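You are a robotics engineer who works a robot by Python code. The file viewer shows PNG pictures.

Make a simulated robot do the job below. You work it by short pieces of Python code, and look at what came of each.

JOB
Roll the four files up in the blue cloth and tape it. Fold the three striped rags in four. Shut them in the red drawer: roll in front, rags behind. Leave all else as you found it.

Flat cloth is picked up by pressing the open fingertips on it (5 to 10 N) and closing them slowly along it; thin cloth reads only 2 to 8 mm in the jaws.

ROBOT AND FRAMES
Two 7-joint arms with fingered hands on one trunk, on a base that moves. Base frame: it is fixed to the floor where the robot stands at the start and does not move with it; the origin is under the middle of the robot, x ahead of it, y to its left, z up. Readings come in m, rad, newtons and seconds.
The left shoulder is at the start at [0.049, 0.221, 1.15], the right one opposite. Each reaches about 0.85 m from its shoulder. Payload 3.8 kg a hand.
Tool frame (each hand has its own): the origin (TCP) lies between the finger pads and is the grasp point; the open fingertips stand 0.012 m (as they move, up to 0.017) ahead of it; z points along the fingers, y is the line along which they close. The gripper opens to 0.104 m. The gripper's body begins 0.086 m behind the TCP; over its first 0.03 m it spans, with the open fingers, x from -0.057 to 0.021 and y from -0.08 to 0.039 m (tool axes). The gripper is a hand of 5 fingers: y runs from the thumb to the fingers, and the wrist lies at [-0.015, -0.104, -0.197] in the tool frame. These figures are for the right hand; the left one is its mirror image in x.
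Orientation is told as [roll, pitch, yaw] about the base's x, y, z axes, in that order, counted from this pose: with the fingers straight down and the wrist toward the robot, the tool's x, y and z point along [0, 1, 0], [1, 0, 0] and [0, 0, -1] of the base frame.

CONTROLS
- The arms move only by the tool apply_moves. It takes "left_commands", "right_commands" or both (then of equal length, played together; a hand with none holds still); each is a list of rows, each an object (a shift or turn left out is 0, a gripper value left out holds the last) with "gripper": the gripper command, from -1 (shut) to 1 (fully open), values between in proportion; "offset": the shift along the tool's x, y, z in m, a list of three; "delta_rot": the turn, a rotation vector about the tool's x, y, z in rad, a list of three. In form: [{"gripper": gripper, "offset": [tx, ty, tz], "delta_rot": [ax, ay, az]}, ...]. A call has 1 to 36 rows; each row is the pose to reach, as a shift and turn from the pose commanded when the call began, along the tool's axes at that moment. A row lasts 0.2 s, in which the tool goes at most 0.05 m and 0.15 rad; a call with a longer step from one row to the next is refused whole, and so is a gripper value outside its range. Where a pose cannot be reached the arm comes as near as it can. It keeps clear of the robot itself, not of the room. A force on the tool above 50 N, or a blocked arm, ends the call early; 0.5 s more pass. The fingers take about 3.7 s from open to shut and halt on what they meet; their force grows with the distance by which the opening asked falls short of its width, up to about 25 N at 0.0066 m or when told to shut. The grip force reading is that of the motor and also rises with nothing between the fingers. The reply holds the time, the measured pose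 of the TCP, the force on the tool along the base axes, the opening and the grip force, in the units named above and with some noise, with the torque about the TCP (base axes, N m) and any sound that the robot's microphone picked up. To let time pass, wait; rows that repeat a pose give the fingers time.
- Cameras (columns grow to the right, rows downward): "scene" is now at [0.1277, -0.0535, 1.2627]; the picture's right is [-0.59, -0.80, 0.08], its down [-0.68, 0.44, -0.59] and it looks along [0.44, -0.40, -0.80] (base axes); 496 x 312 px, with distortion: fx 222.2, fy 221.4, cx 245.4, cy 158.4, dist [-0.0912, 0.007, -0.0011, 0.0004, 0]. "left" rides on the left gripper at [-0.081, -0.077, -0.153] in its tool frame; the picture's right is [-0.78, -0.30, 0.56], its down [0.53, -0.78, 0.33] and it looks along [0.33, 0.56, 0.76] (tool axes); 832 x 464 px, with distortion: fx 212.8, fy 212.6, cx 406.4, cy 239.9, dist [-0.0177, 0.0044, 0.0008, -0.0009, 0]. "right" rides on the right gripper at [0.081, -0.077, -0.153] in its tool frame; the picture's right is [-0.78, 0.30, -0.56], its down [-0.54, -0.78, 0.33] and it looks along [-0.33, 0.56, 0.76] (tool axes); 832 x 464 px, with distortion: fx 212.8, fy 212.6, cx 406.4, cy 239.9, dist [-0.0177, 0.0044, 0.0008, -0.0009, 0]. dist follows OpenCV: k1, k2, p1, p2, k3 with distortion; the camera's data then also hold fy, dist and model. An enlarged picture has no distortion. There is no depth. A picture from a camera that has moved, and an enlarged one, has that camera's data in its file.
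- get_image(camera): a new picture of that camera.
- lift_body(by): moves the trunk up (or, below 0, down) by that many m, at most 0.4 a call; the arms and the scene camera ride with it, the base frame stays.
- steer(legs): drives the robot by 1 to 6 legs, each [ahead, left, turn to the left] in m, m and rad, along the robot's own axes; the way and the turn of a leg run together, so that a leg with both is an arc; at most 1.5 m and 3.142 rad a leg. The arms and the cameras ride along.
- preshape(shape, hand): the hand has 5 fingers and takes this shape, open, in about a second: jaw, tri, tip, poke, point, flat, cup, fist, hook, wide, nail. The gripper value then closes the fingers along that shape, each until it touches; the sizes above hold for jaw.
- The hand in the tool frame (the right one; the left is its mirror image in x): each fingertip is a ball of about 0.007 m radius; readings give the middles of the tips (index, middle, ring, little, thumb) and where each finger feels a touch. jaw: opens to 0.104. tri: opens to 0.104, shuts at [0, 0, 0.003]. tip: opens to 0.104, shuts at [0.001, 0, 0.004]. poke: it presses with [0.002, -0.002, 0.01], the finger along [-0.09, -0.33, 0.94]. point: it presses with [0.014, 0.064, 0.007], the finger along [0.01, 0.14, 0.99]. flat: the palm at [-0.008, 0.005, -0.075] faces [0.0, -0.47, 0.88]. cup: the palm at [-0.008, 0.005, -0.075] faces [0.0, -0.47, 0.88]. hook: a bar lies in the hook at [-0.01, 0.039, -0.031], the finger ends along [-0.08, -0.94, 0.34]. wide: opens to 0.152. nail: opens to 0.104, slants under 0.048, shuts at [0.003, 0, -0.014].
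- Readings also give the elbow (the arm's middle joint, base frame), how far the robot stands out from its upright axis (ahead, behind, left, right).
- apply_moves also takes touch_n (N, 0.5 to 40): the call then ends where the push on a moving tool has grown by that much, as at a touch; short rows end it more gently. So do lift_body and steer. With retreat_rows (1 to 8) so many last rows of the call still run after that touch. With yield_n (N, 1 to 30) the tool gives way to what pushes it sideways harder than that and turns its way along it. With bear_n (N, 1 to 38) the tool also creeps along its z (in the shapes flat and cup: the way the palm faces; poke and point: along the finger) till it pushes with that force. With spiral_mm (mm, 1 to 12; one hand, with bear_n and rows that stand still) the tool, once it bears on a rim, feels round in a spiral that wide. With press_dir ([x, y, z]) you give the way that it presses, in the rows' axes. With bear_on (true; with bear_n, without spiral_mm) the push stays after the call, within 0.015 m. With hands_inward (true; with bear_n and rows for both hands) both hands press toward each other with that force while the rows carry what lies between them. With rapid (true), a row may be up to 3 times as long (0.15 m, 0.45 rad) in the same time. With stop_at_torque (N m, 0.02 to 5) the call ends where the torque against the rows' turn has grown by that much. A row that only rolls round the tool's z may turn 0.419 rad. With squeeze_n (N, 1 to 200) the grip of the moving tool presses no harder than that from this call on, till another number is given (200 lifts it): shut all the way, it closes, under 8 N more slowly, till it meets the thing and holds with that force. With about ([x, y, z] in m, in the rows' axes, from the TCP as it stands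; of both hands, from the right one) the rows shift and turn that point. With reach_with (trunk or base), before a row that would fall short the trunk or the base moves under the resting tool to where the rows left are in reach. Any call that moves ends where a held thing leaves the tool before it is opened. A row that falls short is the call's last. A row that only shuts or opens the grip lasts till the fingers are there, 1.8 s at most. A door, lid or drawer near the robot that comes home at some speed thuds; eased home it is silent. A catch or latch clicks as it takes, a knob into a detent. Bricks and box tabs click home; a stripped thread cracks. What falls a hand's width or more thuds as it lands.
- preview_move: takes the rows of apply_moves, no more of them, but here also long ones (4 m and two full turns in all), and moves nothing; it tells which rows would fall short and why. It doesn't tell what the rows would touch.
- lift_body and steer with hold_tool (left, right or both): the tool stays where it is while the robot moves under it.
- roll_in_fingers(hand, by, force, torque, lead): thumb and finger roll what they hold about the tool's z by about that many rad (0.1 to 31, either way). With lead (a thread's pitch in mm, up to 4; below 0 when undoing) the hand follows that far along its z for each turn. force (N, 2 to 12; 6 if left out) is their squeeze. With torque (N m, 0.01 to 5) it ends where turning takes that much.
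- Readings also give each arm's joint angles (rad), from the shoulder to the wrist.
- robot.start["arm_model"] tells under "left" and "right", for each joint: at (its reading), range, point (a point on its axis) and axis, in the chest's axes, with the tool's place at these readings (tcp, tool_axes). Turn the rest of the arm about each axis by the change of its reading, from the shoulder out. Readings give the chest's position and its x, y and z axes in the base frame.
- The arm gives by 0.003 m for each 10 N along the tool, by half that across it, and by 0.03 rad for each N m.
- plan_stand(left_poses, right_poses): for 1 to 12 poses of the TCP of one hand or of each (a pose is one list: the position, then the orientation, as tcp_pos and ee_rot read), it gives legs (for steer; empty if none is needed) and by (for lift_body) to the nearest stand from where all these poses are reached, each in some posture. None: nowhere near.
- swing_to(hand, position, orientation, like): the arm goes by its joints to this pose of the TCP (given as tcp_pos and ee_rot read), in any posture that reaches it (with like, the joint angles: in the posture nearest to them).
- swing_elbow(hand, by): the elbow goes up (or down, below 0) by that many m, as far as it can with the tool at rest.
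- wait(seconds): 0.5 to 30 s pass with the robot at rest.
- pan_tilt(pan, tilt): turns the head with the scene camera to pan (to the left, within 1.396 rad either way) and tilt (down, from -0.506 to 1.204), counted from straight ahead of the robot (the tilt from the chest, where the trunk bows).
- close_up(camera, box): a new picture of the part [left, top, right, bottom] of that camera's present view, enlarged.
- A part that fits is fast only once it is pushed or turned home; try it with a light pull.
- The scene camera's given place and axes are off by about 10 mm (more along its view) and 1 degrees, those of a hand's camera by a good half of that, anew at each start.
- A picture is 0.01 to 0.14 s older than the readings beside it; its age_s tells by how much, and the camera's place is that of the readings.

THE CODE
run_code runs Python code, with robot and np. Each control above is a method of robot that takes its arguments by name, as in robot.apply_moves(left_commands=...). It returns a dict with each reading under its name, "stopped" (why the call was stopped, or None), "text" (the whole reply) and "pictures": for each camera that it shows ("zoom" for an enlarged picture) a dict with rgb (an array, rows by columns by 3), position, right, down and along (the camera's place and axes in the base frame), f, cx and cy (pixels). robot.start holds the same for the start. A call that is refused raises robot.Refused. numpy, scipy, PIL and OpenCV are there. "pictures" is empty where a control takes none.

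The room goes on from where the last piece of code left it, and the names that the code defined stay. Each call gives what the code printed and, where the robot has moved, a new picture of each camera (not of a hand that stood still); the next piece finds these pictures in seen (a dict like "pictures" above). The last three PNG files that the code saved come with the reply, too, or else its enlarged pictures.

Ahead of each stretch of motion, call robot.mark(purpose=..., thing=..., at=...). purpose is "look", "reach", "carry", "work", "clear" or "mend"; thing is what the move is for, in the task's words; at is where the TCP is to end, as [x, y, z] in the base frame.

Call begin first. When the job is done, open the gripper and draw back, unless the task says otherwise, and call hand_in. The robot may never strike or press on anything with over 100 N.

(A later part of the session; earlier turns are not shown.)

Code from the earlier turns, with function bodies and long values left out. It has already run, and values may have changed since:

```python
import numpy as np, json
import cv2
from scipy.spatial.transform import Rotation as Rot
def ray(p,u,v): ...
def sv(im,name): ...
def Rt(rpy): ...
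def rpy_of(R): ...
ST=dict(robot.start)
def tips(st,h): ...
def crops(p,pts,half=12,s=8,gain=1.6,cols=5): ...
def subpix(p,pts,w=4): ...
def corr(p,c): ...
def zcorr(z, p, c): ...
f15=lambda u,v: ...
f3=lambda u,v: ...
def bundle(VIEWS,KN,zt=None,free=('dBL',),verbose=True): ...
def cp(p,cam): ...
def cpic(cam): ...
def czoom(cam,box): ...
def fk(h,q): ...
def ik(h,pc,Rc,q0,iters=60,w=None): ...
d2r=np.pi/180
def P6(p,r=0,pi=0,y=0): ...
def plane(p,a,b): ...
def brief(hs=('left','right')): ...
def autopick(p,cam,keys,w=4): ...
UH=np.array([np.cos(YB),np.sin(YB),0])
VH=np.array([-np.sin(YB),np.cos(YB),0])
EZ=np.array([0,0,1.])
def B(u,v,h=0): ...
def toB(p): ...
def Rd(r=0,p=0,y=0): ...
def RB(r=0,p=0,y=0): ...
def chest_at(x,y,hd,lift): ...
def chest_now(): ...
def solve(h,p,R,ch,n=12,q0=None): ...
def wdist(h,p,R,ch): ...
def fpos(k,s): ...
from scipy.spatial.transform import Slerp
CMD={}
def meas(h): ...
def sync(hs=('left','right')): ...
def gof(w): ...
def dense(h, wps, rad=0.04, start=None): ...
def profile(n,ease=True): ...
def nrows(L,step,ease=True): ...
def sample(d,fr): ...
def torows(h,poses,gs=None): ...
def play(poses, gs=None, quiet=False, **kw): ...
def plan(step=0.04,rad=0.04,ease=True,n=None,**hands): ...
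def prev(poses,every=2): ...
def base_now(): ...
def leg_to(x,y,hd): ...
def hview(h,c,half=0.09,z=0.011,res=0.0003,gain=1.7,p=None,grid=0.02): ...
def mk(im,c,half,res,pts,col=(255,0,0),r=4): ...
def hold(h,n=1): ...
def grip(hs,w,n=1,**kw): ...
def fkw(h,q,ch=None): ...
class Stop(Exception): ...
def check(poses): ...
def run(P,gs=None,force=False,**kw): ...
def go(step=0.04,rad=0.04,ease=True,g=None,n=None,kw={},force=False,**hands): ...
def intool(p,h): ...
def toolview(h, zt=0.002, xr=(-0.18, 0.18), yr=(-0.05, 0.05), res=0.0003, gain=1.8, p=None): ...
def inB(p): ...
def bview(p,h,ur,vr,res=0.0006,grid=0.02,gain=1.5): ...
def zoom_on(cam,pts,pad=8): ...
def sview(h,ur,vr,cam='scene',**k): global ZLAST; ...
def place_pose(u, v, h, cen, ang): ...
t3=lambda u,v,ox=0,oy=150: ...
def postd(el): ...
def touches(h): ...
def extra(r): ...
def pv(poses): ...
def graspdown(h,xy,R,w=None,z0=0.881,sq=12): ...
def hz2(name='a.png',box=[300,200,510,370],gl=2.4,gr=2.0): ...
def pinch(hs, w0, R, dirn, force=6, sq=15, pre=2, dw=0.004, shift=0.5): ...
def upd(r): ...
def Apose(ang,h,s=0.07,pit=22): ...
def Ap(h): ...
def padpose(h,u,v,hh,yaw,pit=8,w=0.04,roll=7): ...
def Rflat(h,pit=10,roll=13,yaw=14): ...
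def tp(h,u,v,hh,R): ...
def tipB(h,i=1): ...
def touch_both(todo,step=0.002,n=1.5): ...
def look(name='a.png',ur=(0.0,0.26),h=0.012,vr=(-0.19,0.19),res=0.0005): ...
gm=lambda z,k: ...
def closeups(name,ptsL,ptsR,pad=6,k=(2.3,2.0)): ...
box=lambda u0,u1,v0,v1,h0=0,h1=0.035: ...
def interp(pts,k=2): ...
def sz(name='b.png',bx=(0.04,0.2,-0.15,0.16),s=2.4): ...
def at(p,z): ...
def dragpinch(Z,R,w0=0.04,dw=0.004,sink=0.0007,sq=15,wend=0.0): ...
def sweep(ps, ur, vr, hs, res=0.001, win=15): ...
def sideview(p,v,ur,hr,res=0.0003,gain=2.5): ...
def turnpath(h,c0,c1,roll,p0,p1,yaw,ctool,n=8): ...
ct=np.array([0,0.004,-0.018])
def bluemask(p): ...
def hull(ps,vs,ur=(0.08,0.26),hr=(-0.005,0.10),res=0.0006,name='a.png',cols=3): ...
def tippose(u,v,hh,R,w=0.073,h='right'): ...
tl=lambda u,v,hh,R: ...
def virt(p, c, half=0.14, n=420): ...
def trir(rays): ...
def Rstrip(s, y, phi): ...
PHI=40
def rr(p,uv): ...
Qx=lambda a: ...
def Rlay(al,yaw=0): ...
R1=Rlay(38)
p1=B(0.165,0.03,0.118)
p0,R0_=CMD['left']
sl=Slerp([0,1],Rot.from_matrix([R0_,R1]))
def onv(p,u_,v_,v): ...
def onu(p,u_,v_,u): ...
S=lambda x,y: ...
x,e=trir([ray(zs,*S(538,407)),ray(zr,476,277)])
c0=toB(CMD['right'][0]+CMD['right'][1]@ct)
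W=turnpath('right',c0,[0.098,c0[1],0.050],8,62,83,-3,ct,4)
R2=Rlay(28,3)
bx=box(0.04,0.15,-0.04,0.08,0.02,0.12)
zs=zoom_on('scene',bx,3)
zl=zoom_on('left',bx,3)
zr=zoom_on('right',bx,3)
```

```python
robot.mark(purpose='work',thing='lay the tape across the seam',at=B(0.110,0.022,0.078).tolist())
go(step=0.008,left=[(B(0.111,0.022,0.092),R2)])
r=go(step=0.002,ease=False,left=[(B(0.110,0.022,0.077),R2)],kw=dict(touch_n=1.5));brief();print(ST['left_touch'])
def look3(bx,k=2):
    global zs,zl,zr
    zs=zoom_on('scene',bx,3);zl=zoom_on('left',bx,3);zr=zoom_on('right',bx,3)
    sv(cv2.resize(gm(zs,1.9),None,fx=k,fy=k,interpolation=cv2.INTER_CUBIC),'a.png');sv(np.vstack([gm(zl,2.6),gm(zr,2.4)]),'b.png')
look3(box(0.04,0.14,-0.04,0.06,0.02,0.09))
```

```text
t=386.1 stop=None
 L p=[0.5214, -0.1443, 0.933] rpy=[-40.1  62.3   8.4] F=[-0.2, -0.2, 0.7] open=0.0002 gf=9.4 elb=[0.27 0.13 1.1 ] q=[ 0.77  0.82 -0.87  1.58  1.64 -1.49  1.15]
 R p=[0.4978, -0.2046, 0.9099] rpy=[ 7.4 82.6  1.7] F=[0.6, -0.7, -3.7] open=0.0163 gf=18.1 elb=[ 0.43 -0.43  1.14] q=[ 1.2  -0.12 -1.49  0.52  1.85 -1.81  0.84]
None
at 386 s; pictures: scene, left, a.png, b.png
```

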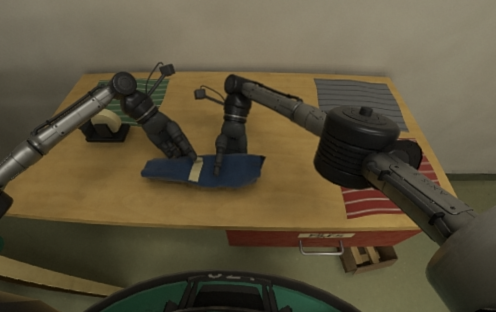

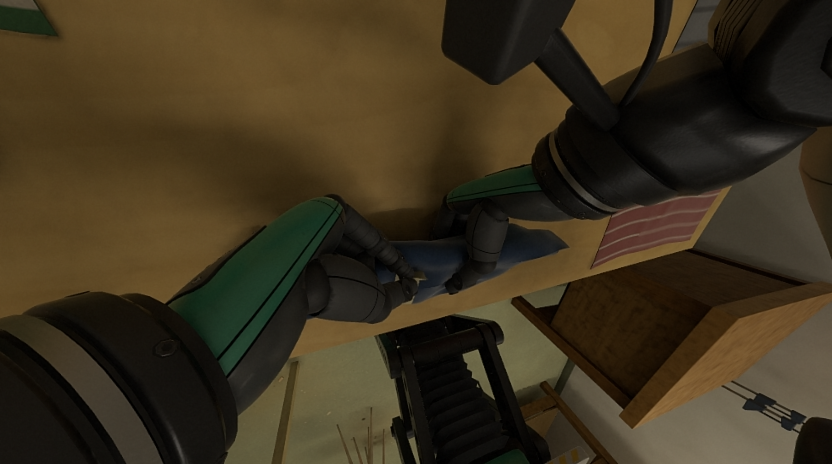

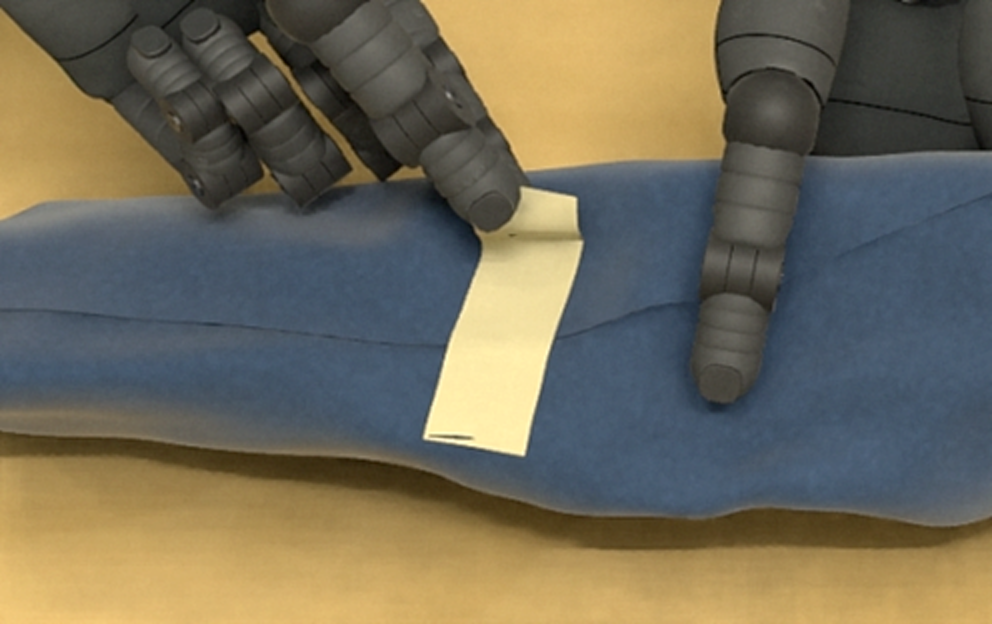

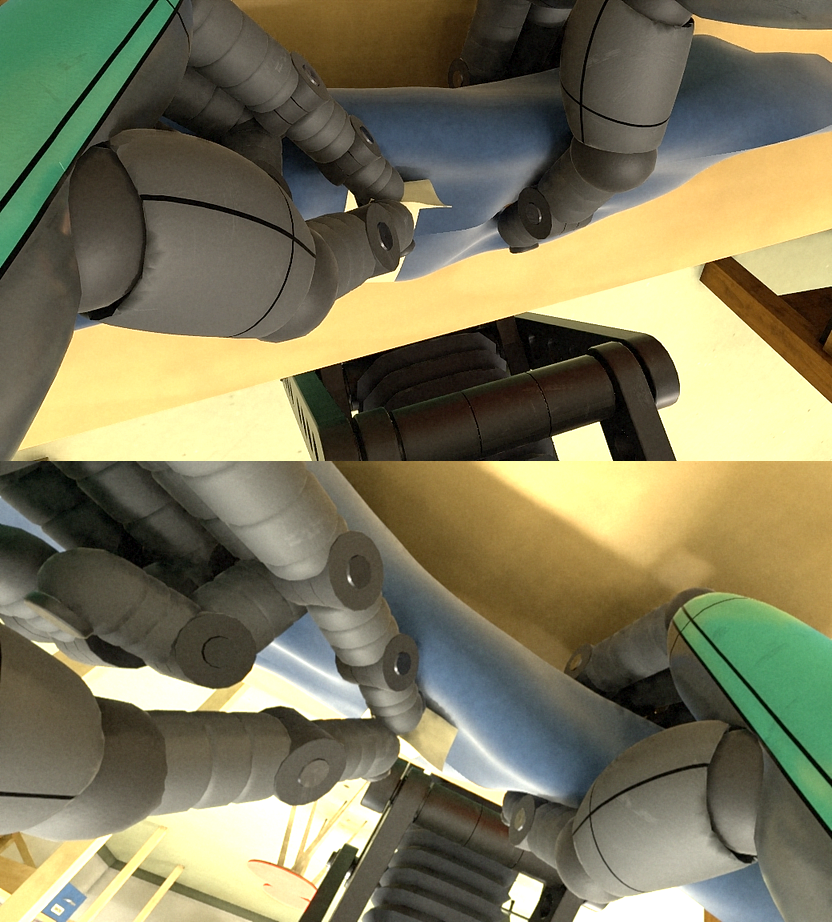

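```python
go(step=0.003,rad=0.005,left=[(B(0.118,0.022,0.080),R2),(B(0.128,0.022,0.075),R2)]);brief();print(ST['left_touch'])
look3(box(0.04,0.14,-0.04,0.06,0.02,0.09))
```

```text
t=388.4 stop=None
 L p=[0.5394, -0.1428, 0.9311] rpy=[-40.   62.4   8.4] F=[-0.3, -0.3, 0.6] open=0.0002 gf=9.9 elb=[0.29 0.12 1.1 ] q=[ 0.8   0.77 -0.88  1.49  1.63 -1.52  1.12]
 R p=[0.4979, -0.2046, 0.9099] rpy=[ 7.4 82.6  1.8] F=[0.9, -0.6, -3.5] open=0.0163 gf=18.2 elb=[ 0.43 -0.43  1.14] q=[ 1.2  -0.12 -1.49  0.52  1.85 -1.81  0.84]
None
at 389 s; pictures: scene, left, a.png, b.png
```

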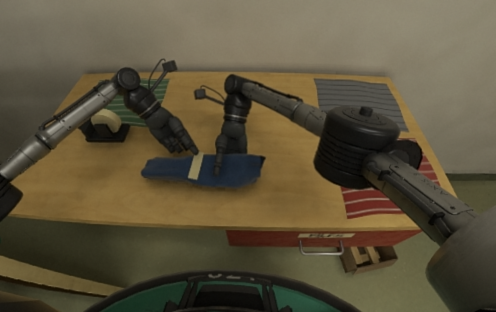

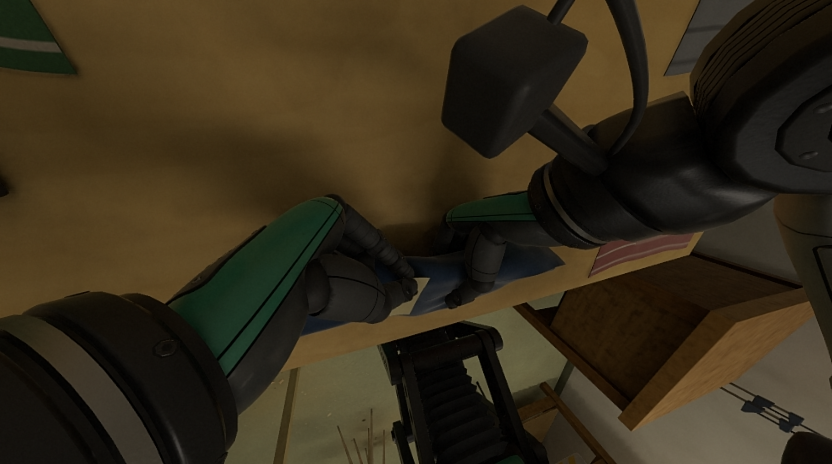

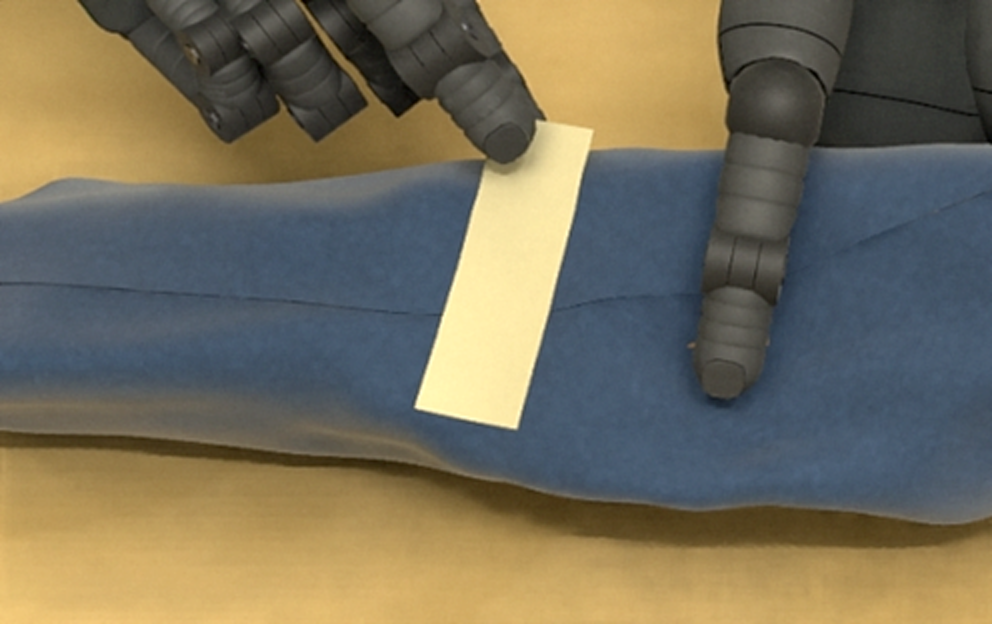

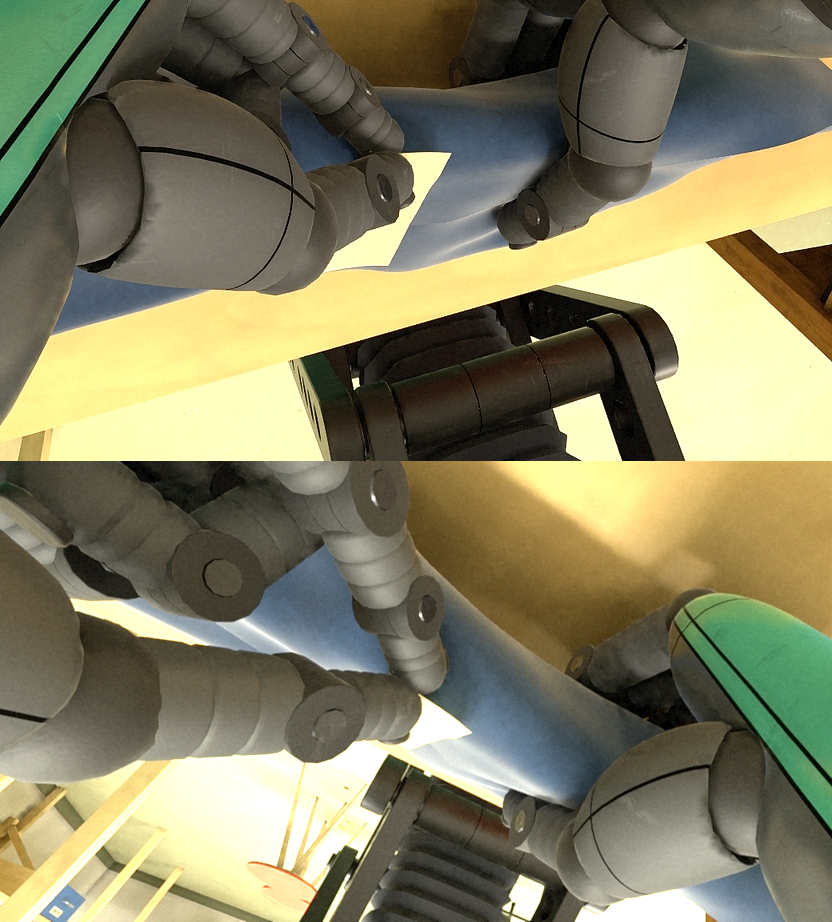

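```python
robot.mark(purpose='clear',thing='end of the tape',at=B(0.15,0.045,0.095).tolist())
p0=CMD['left'][0].copy();yv=R2[:,1];zv=R2[:,2]
r=play({'left':[(p0-UH*0.002-yv*0.002,R2),(p0-UH*0.002-yv*0.004,R2),(p0-UH*0.002-yv*0.005,R2),(p0-UH*0.002-yv*0.005,R2)]},{'left':[gof(0.02)]*4});brief(['left'])
p1=CMD['left'][0].copy()
go(step=0.006,rad=0.008,left=[(p1+UH*0.018+VH*0.014+EZ*0.003,R2),(p1+UH*0.022+VH*0.02+EZ*0.022,R2)]);brief()
look3(box(0.04,0.15,-0.04,0.06,0.02,0.10))
```

```text
t=389.9 stop=None
 L p=[0.5352, -0.1434, 0.9353] rpy=[-40.   62.4   8.5] F=[-0.2, -0.1, 0.6] open=0.0189 gf=0.1 elb=[0.28 0.12 1.1 ] q=[ 0.8   0.78 -0.88  1.52  1.63 -1.52  1.13]
t=392.2 stop=None
 L p=[0.5552, -0.1211, 0.9573] rpy=[-40.   62.4   8.5] F=[-0.3, -0.1, 0.5] open=0.0223 gf=0.1 elb=[0.29 0.12 1.11] q=[ 0.86  0.77 -0.85  1.43  1.66 -1.59  1.09]
 R p=[0.4978, -0.2046, 0.9099] rpy=[ 7.5 82.6  1.8] F=[0.8, -0.8, -3.7] open=0.0163 gf=17.9 elb=[ 0.43 -0.43  1.14] q=[ 1.2  -0.12 -1.49  0.52  1.85 -1.81  0.84]
at 394 s; pictures: scene, left, a.png, b.png
```

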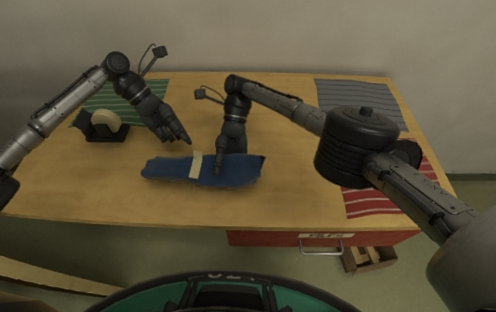

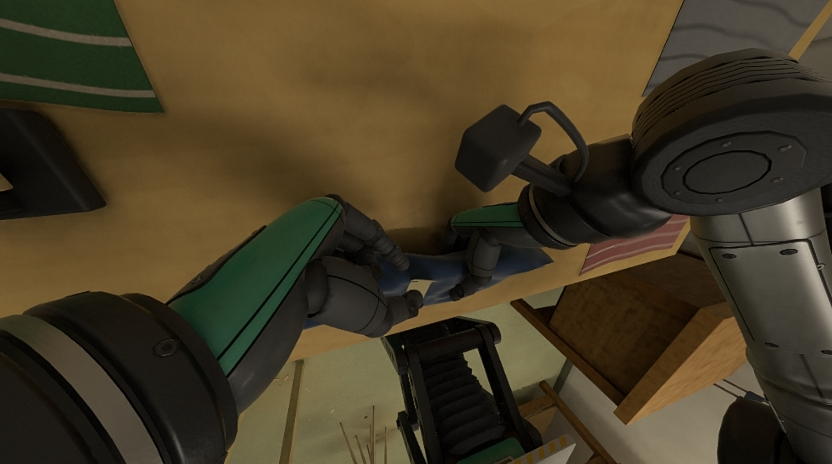

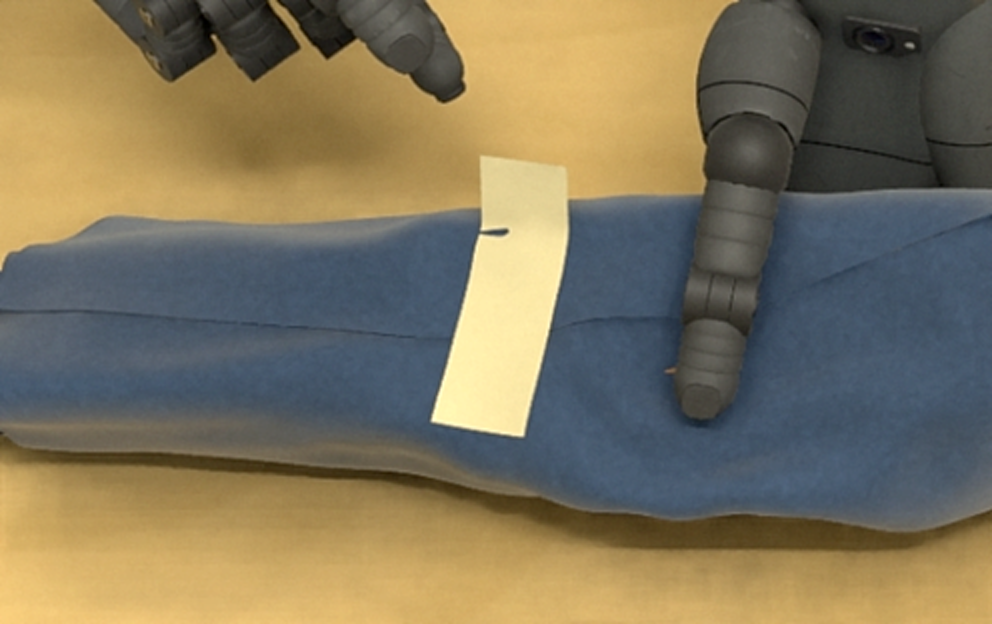

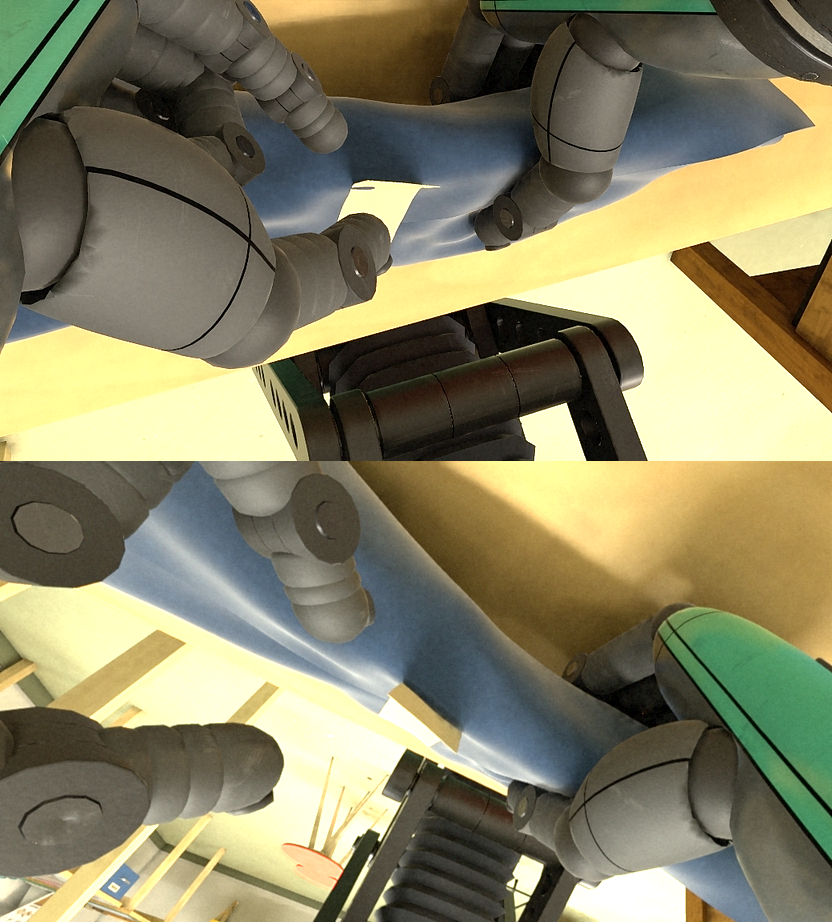

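```python
for a,b in(((568,168),(439,187)),((568,238),(420,184)),((480,156),(352,181))):
    x,e=trir([ray(zs,*S(*a)),ray(zl,*b)]);print(np.round(toB(x),4),e)
x,e=trir([ray(zs,*S(551,328)),ray(zl,403,222)]);print('seam R',np.round(toB(x),4),e)
x,e=trir([ray(zs,*S(524,437)),ray(zl,391,266)]);print('end R',np.round(toB(x),4),e)
x,e=trir([ray(zs,*S(447,78)),ray(zl,327,131)]);print('index',np.round(toB(x),4),e,toB(tips(ST,'left')[0]))
```

```text
[0.1222 0.0032 0.0836] [0.0014, 0.0014]
[0.1121 0.0034 0.0683] [0.0007, 0.0007]
[0.1282 0.0288 0.0789] [0.0031, 0.0031]
seam R [0.0901 0.0058 0.0603] [0.0009, 0.0009]
end R [0.0631 0.0084 0.0535] [0.0001, 0.0001]
index [0.1502 0.0387 0.0833] [0.0016, 0.0016] [0.1502 0.0403 0.0833]
at 394 s; pictures: none, as the robot has not moved
```

```python
Rq=RB(-22,18,0);ib=np.array([0,0.006,0.004])
dp=lambda u,v,hh:(B(u,v,hh+0.007)-Rq@ib,Rq)
robot.mark(purpose='work',thing='press the tape down',at=dp(0.123,0.017,0.06)[0].tolist())
r=play({'right':hold('right',1)},{'right':[-1]},squeeze_n=13)
go(step=0.014,rad=0.015,left=[(B(0.135,0.03,0.118),RB(-32,42,2)),dp(0.116,0.017,0.095),dp(0.118,0.017,0.086)],g={'left':0.0})
r=go(step=0.003,ease=False,rad=0.01,left=[dp(0.124,0.017,0.068),dp(0.124,0.017,0.045)],kw=dict(touch_n=2.5));brief();print(ST['left_touch'],toB(tips(ST,'left')[0]))
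look3(box(0.04,0.15,-0.04,0.06,0.02,0.10))
```

```text
> left_mean force: [-0.33, -0.08, 0.45]
  > right_mean force: [0.77, -0.75, -3.6]
  > stopped in row 13 (left hand): the force on the tool changed by as much as was asked; the commanded pose now lies on the row's line, as far along as the tool got
t=402.4 stop=stopped in row 13 (left hand): the force on the tool changed by as much as was asked; the commanded pose now lies on the row's line, as far along as the tool got
 L p=[0.5316, -0.1466, 0.9211] rpy=[-21.9  18.4   5.8] F=[-0.5, 0.5, 1.5] open=0.0000 gf=10.0 elb=[0.24 0.16 1.12] q=[ 0.71  0.99 -0.96  2.07  0.98 -1.16  1.13]
 R p=[0.4977, -0.2051, 0.9094] rpy=[ 6.4 82.7  0.7] F=[1.1, -1.2, -4.9] open=0.0172 gf=13.0 elb=[ 0.43 -0.43  1.14] q=[ 1.2  -0.12 -1.49  0.51  1.85 -1.82  0.83]
None [0.1145 0.0166 0.0639]
at 408 s; pictures: scene, left, a.png, b.png
```

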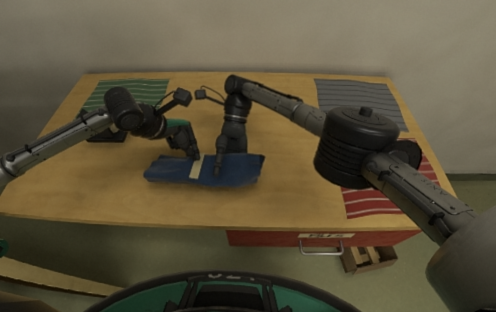

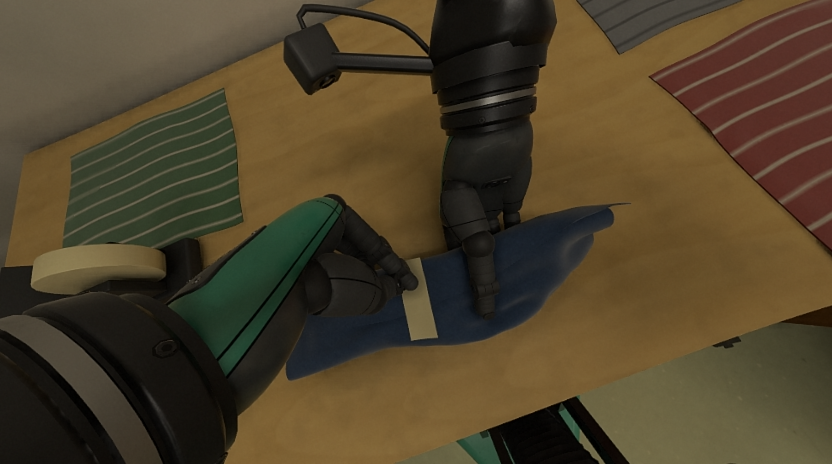

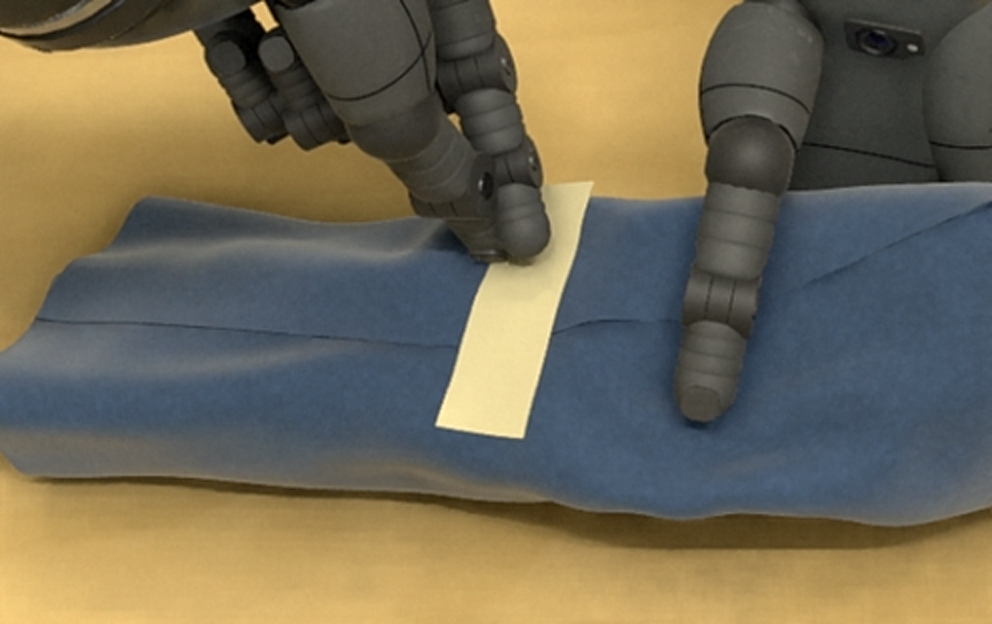

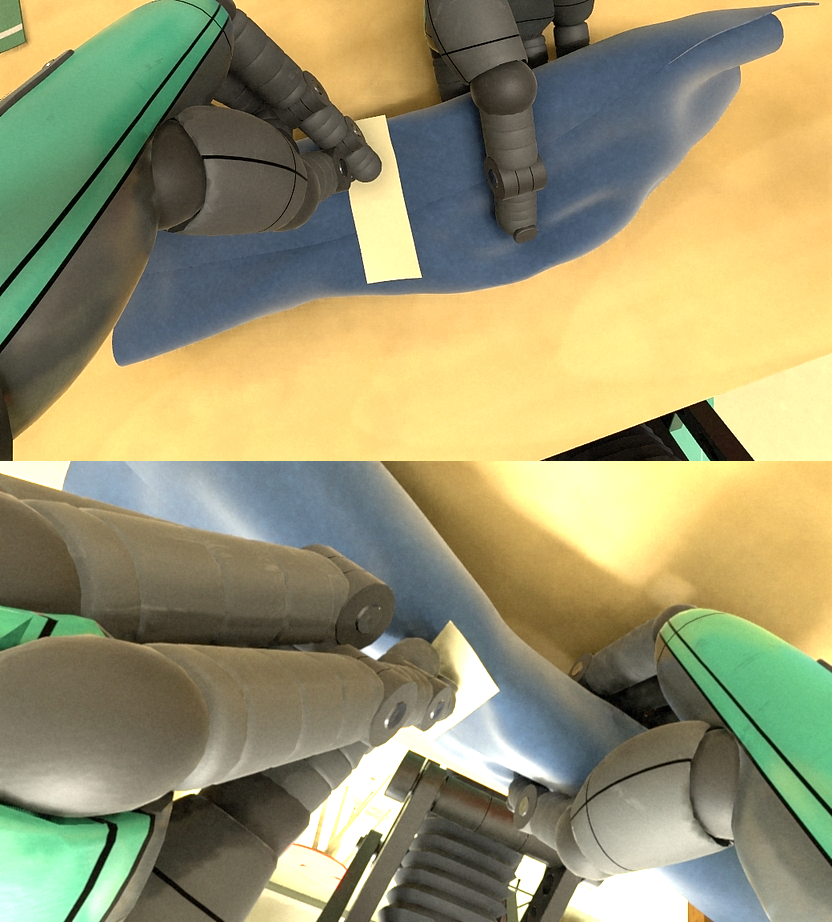

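```python
ib=np.array(ST['left_fingertips'][0]);print(ST['left_fingertips'])
def dab(u,v,h0,h1,n=2.5,du=0.0):
    c=toB(CMD['left'][0]+Rq@ib)
    go(step=0.008,rad=0.005,left=[dp(c[0],c[1],max(c[2]-0.007+0.008,h0)),dp(u,v,max(c[2]-0.007+0.008,h0)),dp(u,v,h0)])
    r=go(step=0.003,ease=False,left=[dp(u+du,v,h1)],kw=dict(touch_n=n));brief(['left']);print(toB(tips(ST,'left')[0]),ST['right_contact_force'])
dab(0.131,0.014,0.069,0.048,du=0.002)
zs1=zoom_on('scene',box(0.04,0.15,-0.04,0.06,0.02,0.10),3)
dab(0.074,0.017,0.063,0.036,du=0.006)
look3(box(0.04,0.15,-0.04,0.06,0.02,0.10));sv(cv2.resize(gm(zs1,1.9),None,fx=1.5,fy=1.5),'c.png')
```

```text
[[-0.0022, -0.0039, 0.0014], [0.0076, -0.0022, -0.0583], [0.0249, -0.0034, -0.0664], [0.0368, -0.0063, -0.0706], [0.0079, 0.002, 0.001]]
t=414.4 stop=None
 L p=[0.5498, -0.1473, 0.9127] rpy=[-22.   18.4   5.8] F=[-0.3, 0.2, 0.5] open=0.0000 gf=10.3 elb=[0.25 0.15 1.12] q=[ 0.72  0.93 -0.96  1.99  0.98 -1.15  1.09]
[0.1303 0.0125 0.0579] [0.8, -0.8, -3.6]
  > stopped in row 8 (left hand): the force on the tool changed by as much as was asked; the commanded pose now lies on the row's line, as far along as the tool got
t=422.1 stop=stopped in row 8 (left hand): the force on the tool changed by as much as was asked; the commanded pose now lies on the row's line, as far along as the tool got
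 L p=[0.494, -0.1497, 0.9115] rpy=[-22.   18.3   5.8] F=[0.0, -0.4, 1.4] open=0.0000 gf=9.8 elb=[0.21 0.17 1.13] q=[ 0.62  1.06 -0.95  2.19  0.92 -1.12  1.2 ]
[0.0745 0.0166 0.0555] [0.8, -0.4, -4.4]
at 427 s; pictures: scene, left, a.png, b.png, c.png
```

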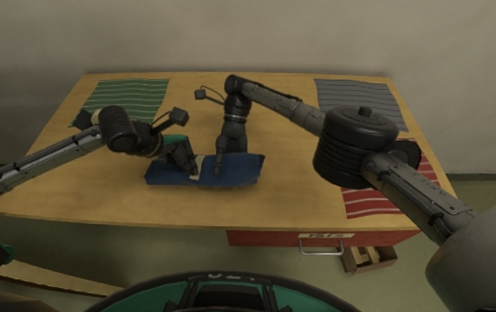

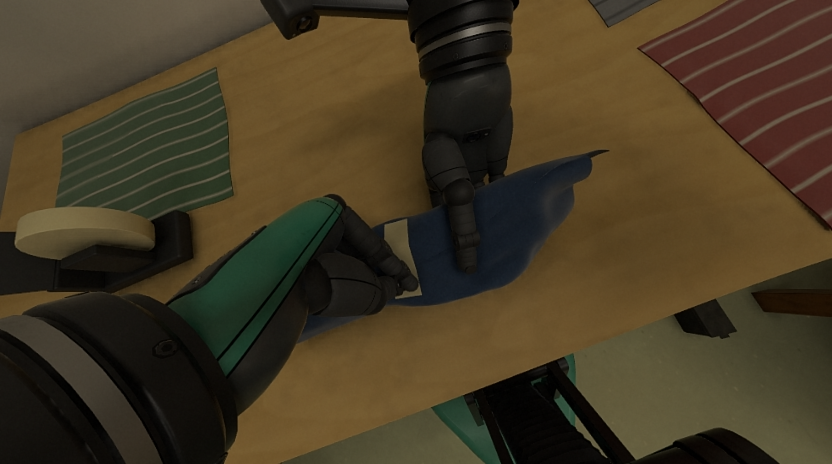

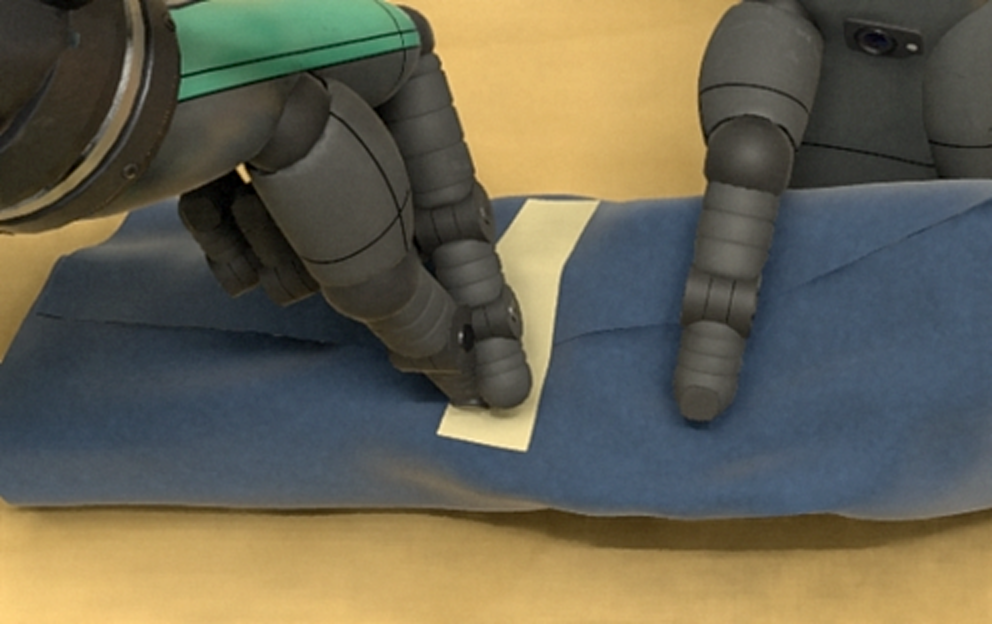

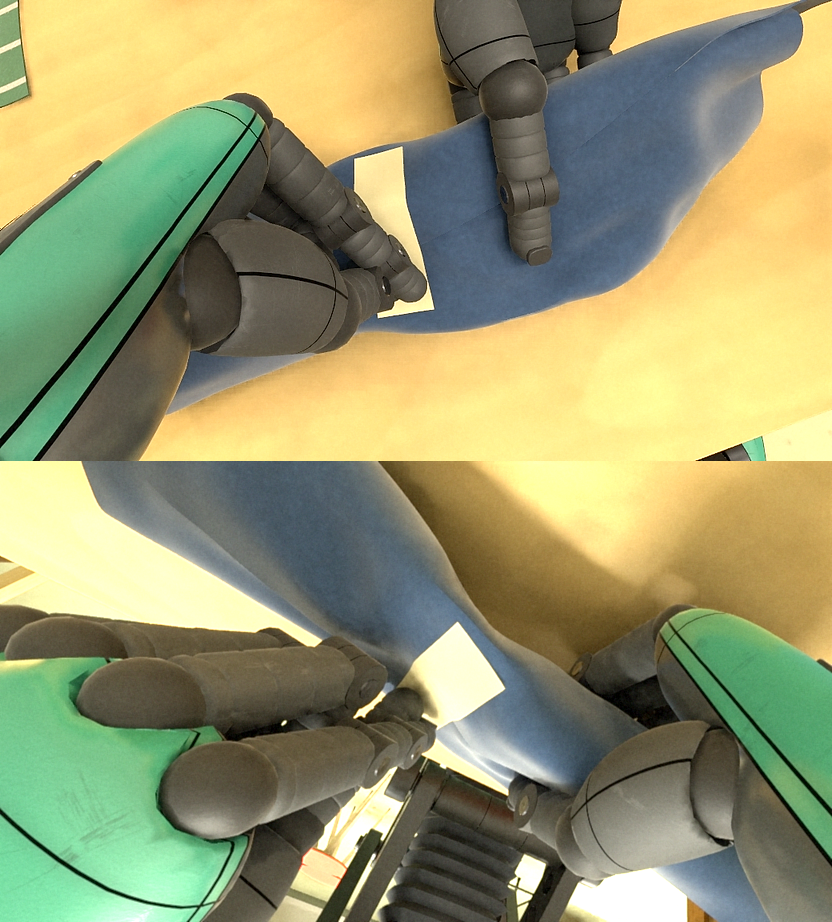

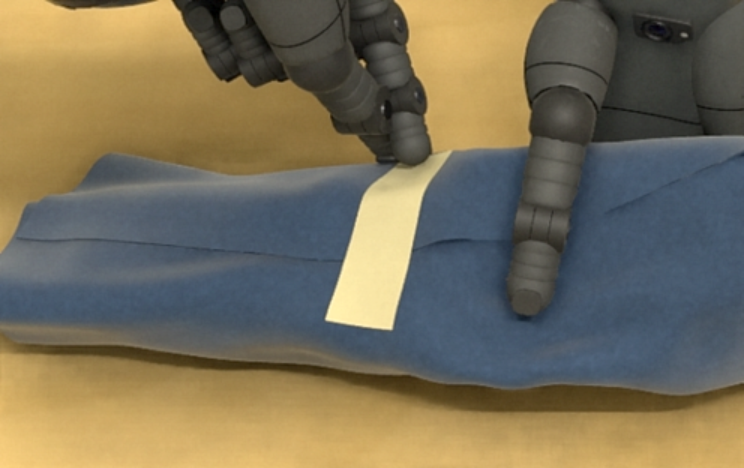

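```python
robot.mark(purpose='clear',thing='taped roll',at=B(0.24,0.17,0.15).tolist())
p0=CMD['left'][0]
go(step=0.03,rad=0.03,left=[(p0+EZ*0.04,Rq),(B(0.17,0.14,0.15),RB(-10,8,0)),(B(0.25,0.175,0.15),RB(-7,4,0))],g={'left':0.07})
zs=sz('c.png',(0.03,0.2,-0.18,0.19),2)
robot.mark(purpose='carry',thing='taped roll',at=B(0.088,-0.038,0.03).tolist())
c0=toB(CMD['right'][0]+CMD['right'][1]@ct)
W=turnpath('right',c0,[0.102,c0[1],0.043],8,83,38,-3,ct,5)
go(step=0.02,rad=0,right=W);brief(['right']);print(np.round([toB(t) for t in tips(ST,'right')],4).tolist())
zs=sz('a.png',(0.03,0.2,-0.18,0.19),2)
```

```text
t=435.2 stop=None
 R p=[0.5056, -0.2048, 0.8883] rpy=[ 7.7 37.8  2.4] F=[0.3, -0.5, -2.9] open=0.0160 gf=13.2 elb=[ 0.45 -0.56  1.16] q=[ 1.3   0.3  -1.63  1.56  1.31 -1.31  1.41]
[[0.0984, -0.0307, 0.0181], [0.093, -0.047, 0.0208], [0.0912, -0.0635, 0.0226], [0.1031, -0.0798, 0.0238], [0.081, -0.0351, 0.0345]]
at 435 s; pictures: scene, right, left, c.png, a.png
```

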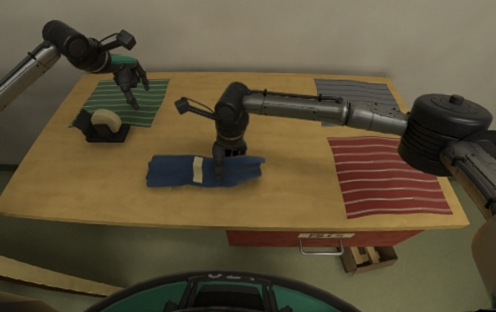

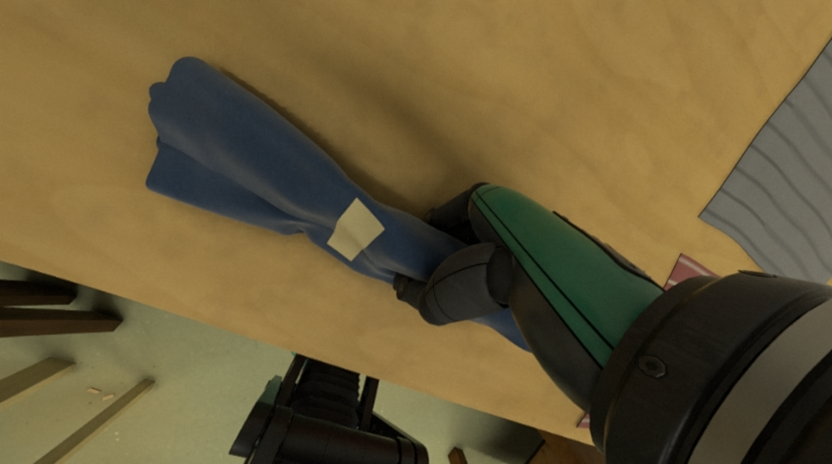

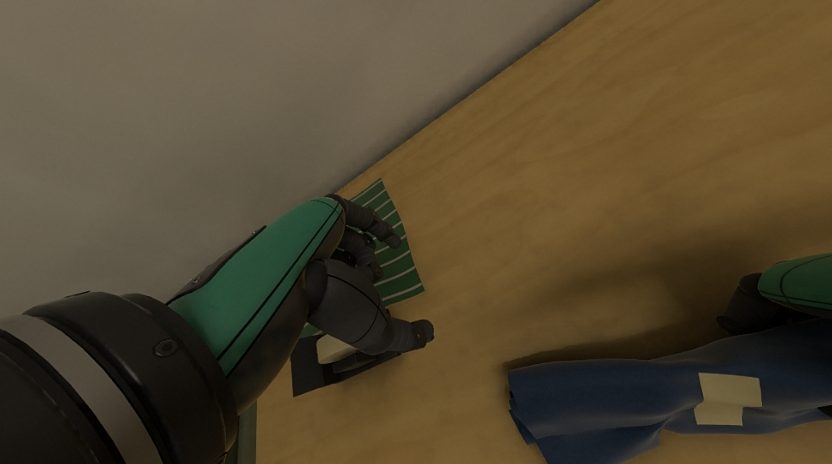

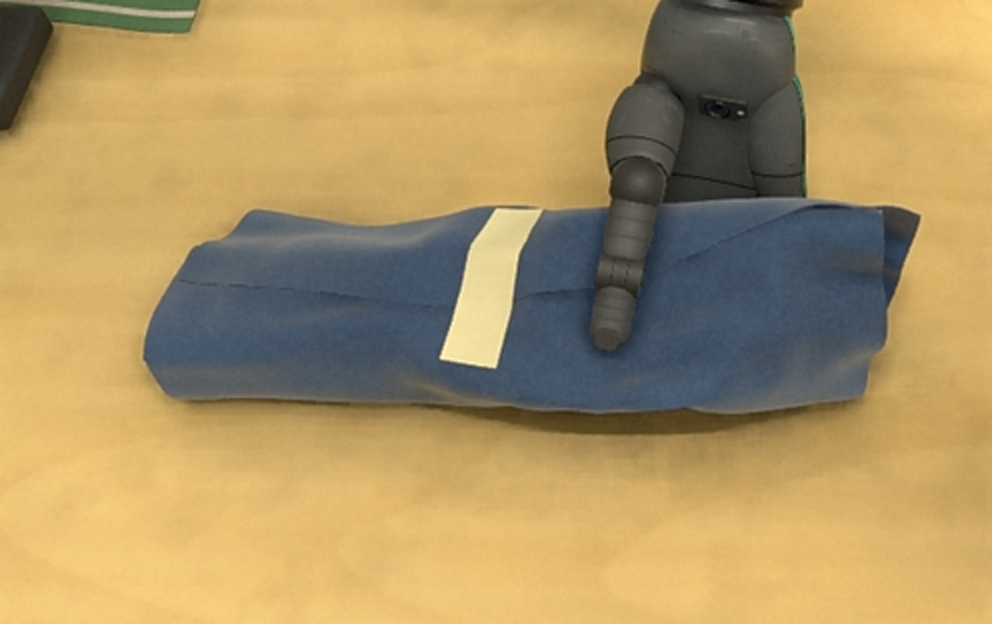

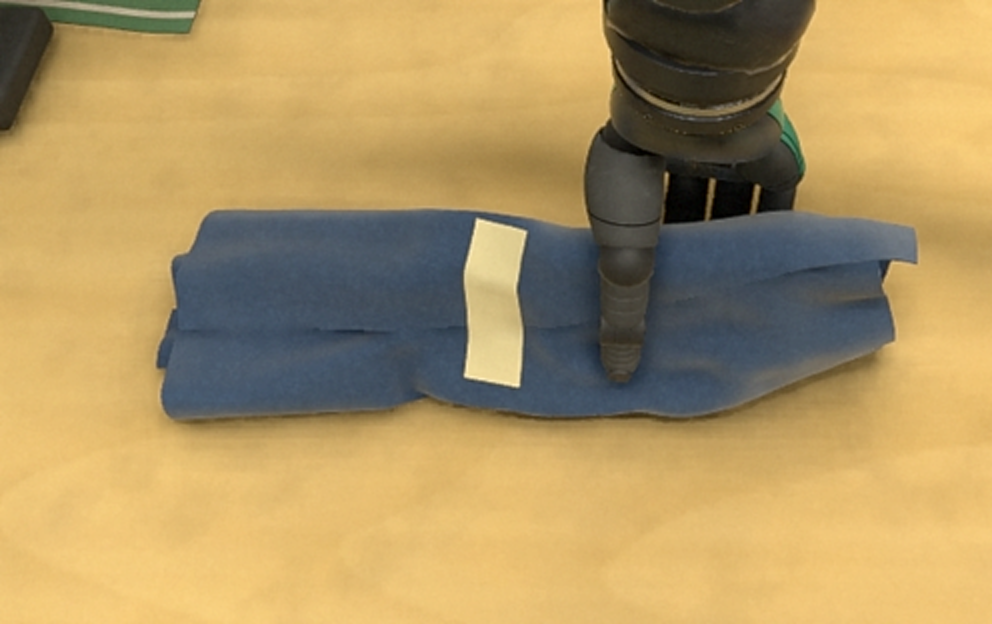

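```python
robot.mark(purpose='clear',thing='taped roll',at=B(0.22,-0.14,0.12).tolist())
R38=CMD['right'][1];ws=[0.024,0.032,0.04,0.048,0.056,0.06,0.06]
P=[tippose(0.096+0.0055*(i+1),-0.047,max(0.013,0.019-0.002*(i+1)),R38,w) for i,w in enumerate(ws)]
r=play({'right':P},{'right':[gof(w) for w in ws]});brief(['right'])
go(step=0.012,rad=0.02,right=[tippose(0.175,-0.047,0.014,RB(8,36,-3),0.06),tippose(0.205,-0.05,0.03,RB(8,28,-3),0.06),(B(0.20,-0.09,0.10),RB(4,12,0)),(B(0.22,-0.16,0.13),RB(0,0,0))]);brief()
zs=sz('a.png',(0.0,0.2,-0.18,0.19),2)
upd(robot.preshape(shape='jaw',hand='left'))
```

```text
t=437.2 stop=None
 R p=[0.5269, -0.2032, 0.897] rpy=[ 7.8 37.7  2.4] F=[0.5, -0.5, -0.5] open=0.0592 gf=0.1 elb=[ 0.46 -0.55  1.17] q=[ 1.33  0.28 -1.63  1.48  1.35 -1.31  1.35]
t=442.1 stop=None
 L p=[0.6481, 0.0213, 1.0068] rpy=[-6.9  4.2  5.5] F=[-0.1, 0.0, 0.4] open=0.0683 gf=0.1 elb=[0.25 0.17 1.16] q=[ 0.9   1.03 -0.8   1.75  1.03 -1.2   0.62]
 R p=[0.6483, -0.3165, 0.9879] rpy=[-0.4 -0.4  5.3] F=[0.1, -0.1, -0.3] open=0.0590 gf=0.0 elb=[ 0.44 -0.65  1.24] q=[ 1.57  0.64 -1.72  1.87  0.83 -1.25  1.4 ]
at 443 s; pictures: scene, right, left, a.png
```

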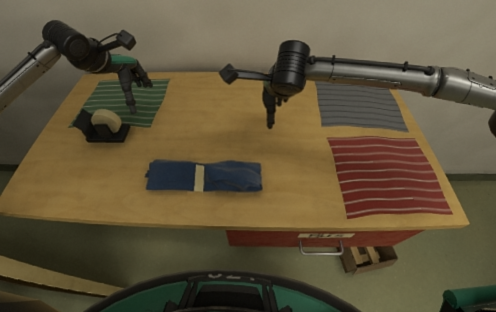

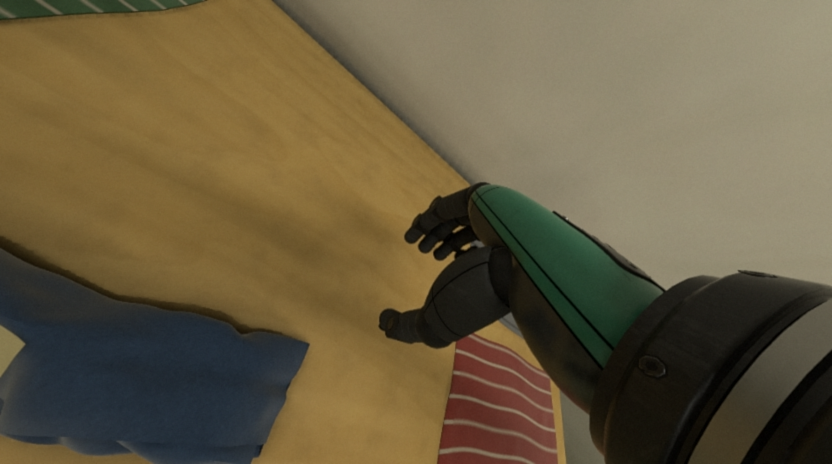

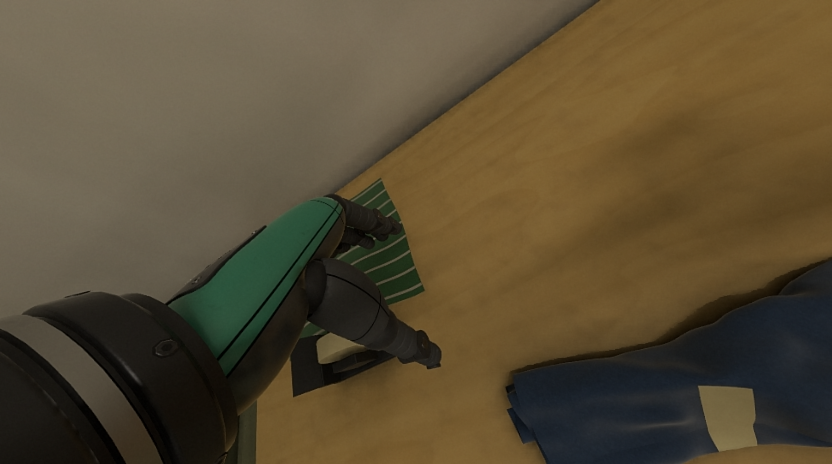

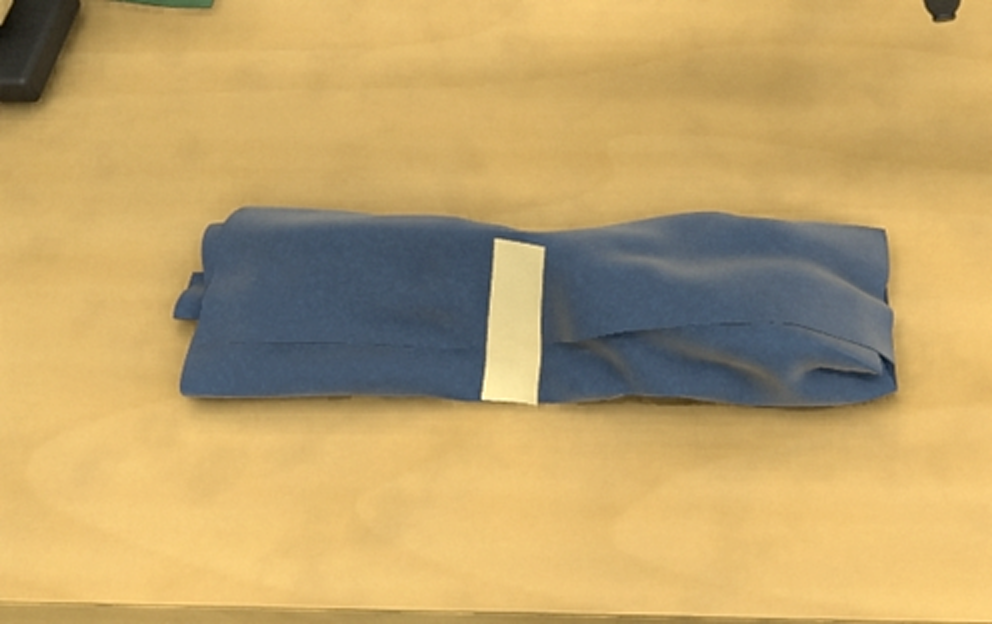

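```python
a=sview(0.001,(0.18,0.62),(0.10,0.60),res=0.0006,gain=1.8)
b=bview(cpic('left'),0.001,(0.18,0.62),(0.10,0.40),res=0.0006,gain=2.4)
sv(np.hstack([a,b]),'a.png')
im=sview(0.001,(-0.06,0.66),(-0.76,0.2),res=0.001,gain=1.6,grid=0.05);sv(im,'b.png')
```

```text
at 443 s; pictures: a.png, b.png
```

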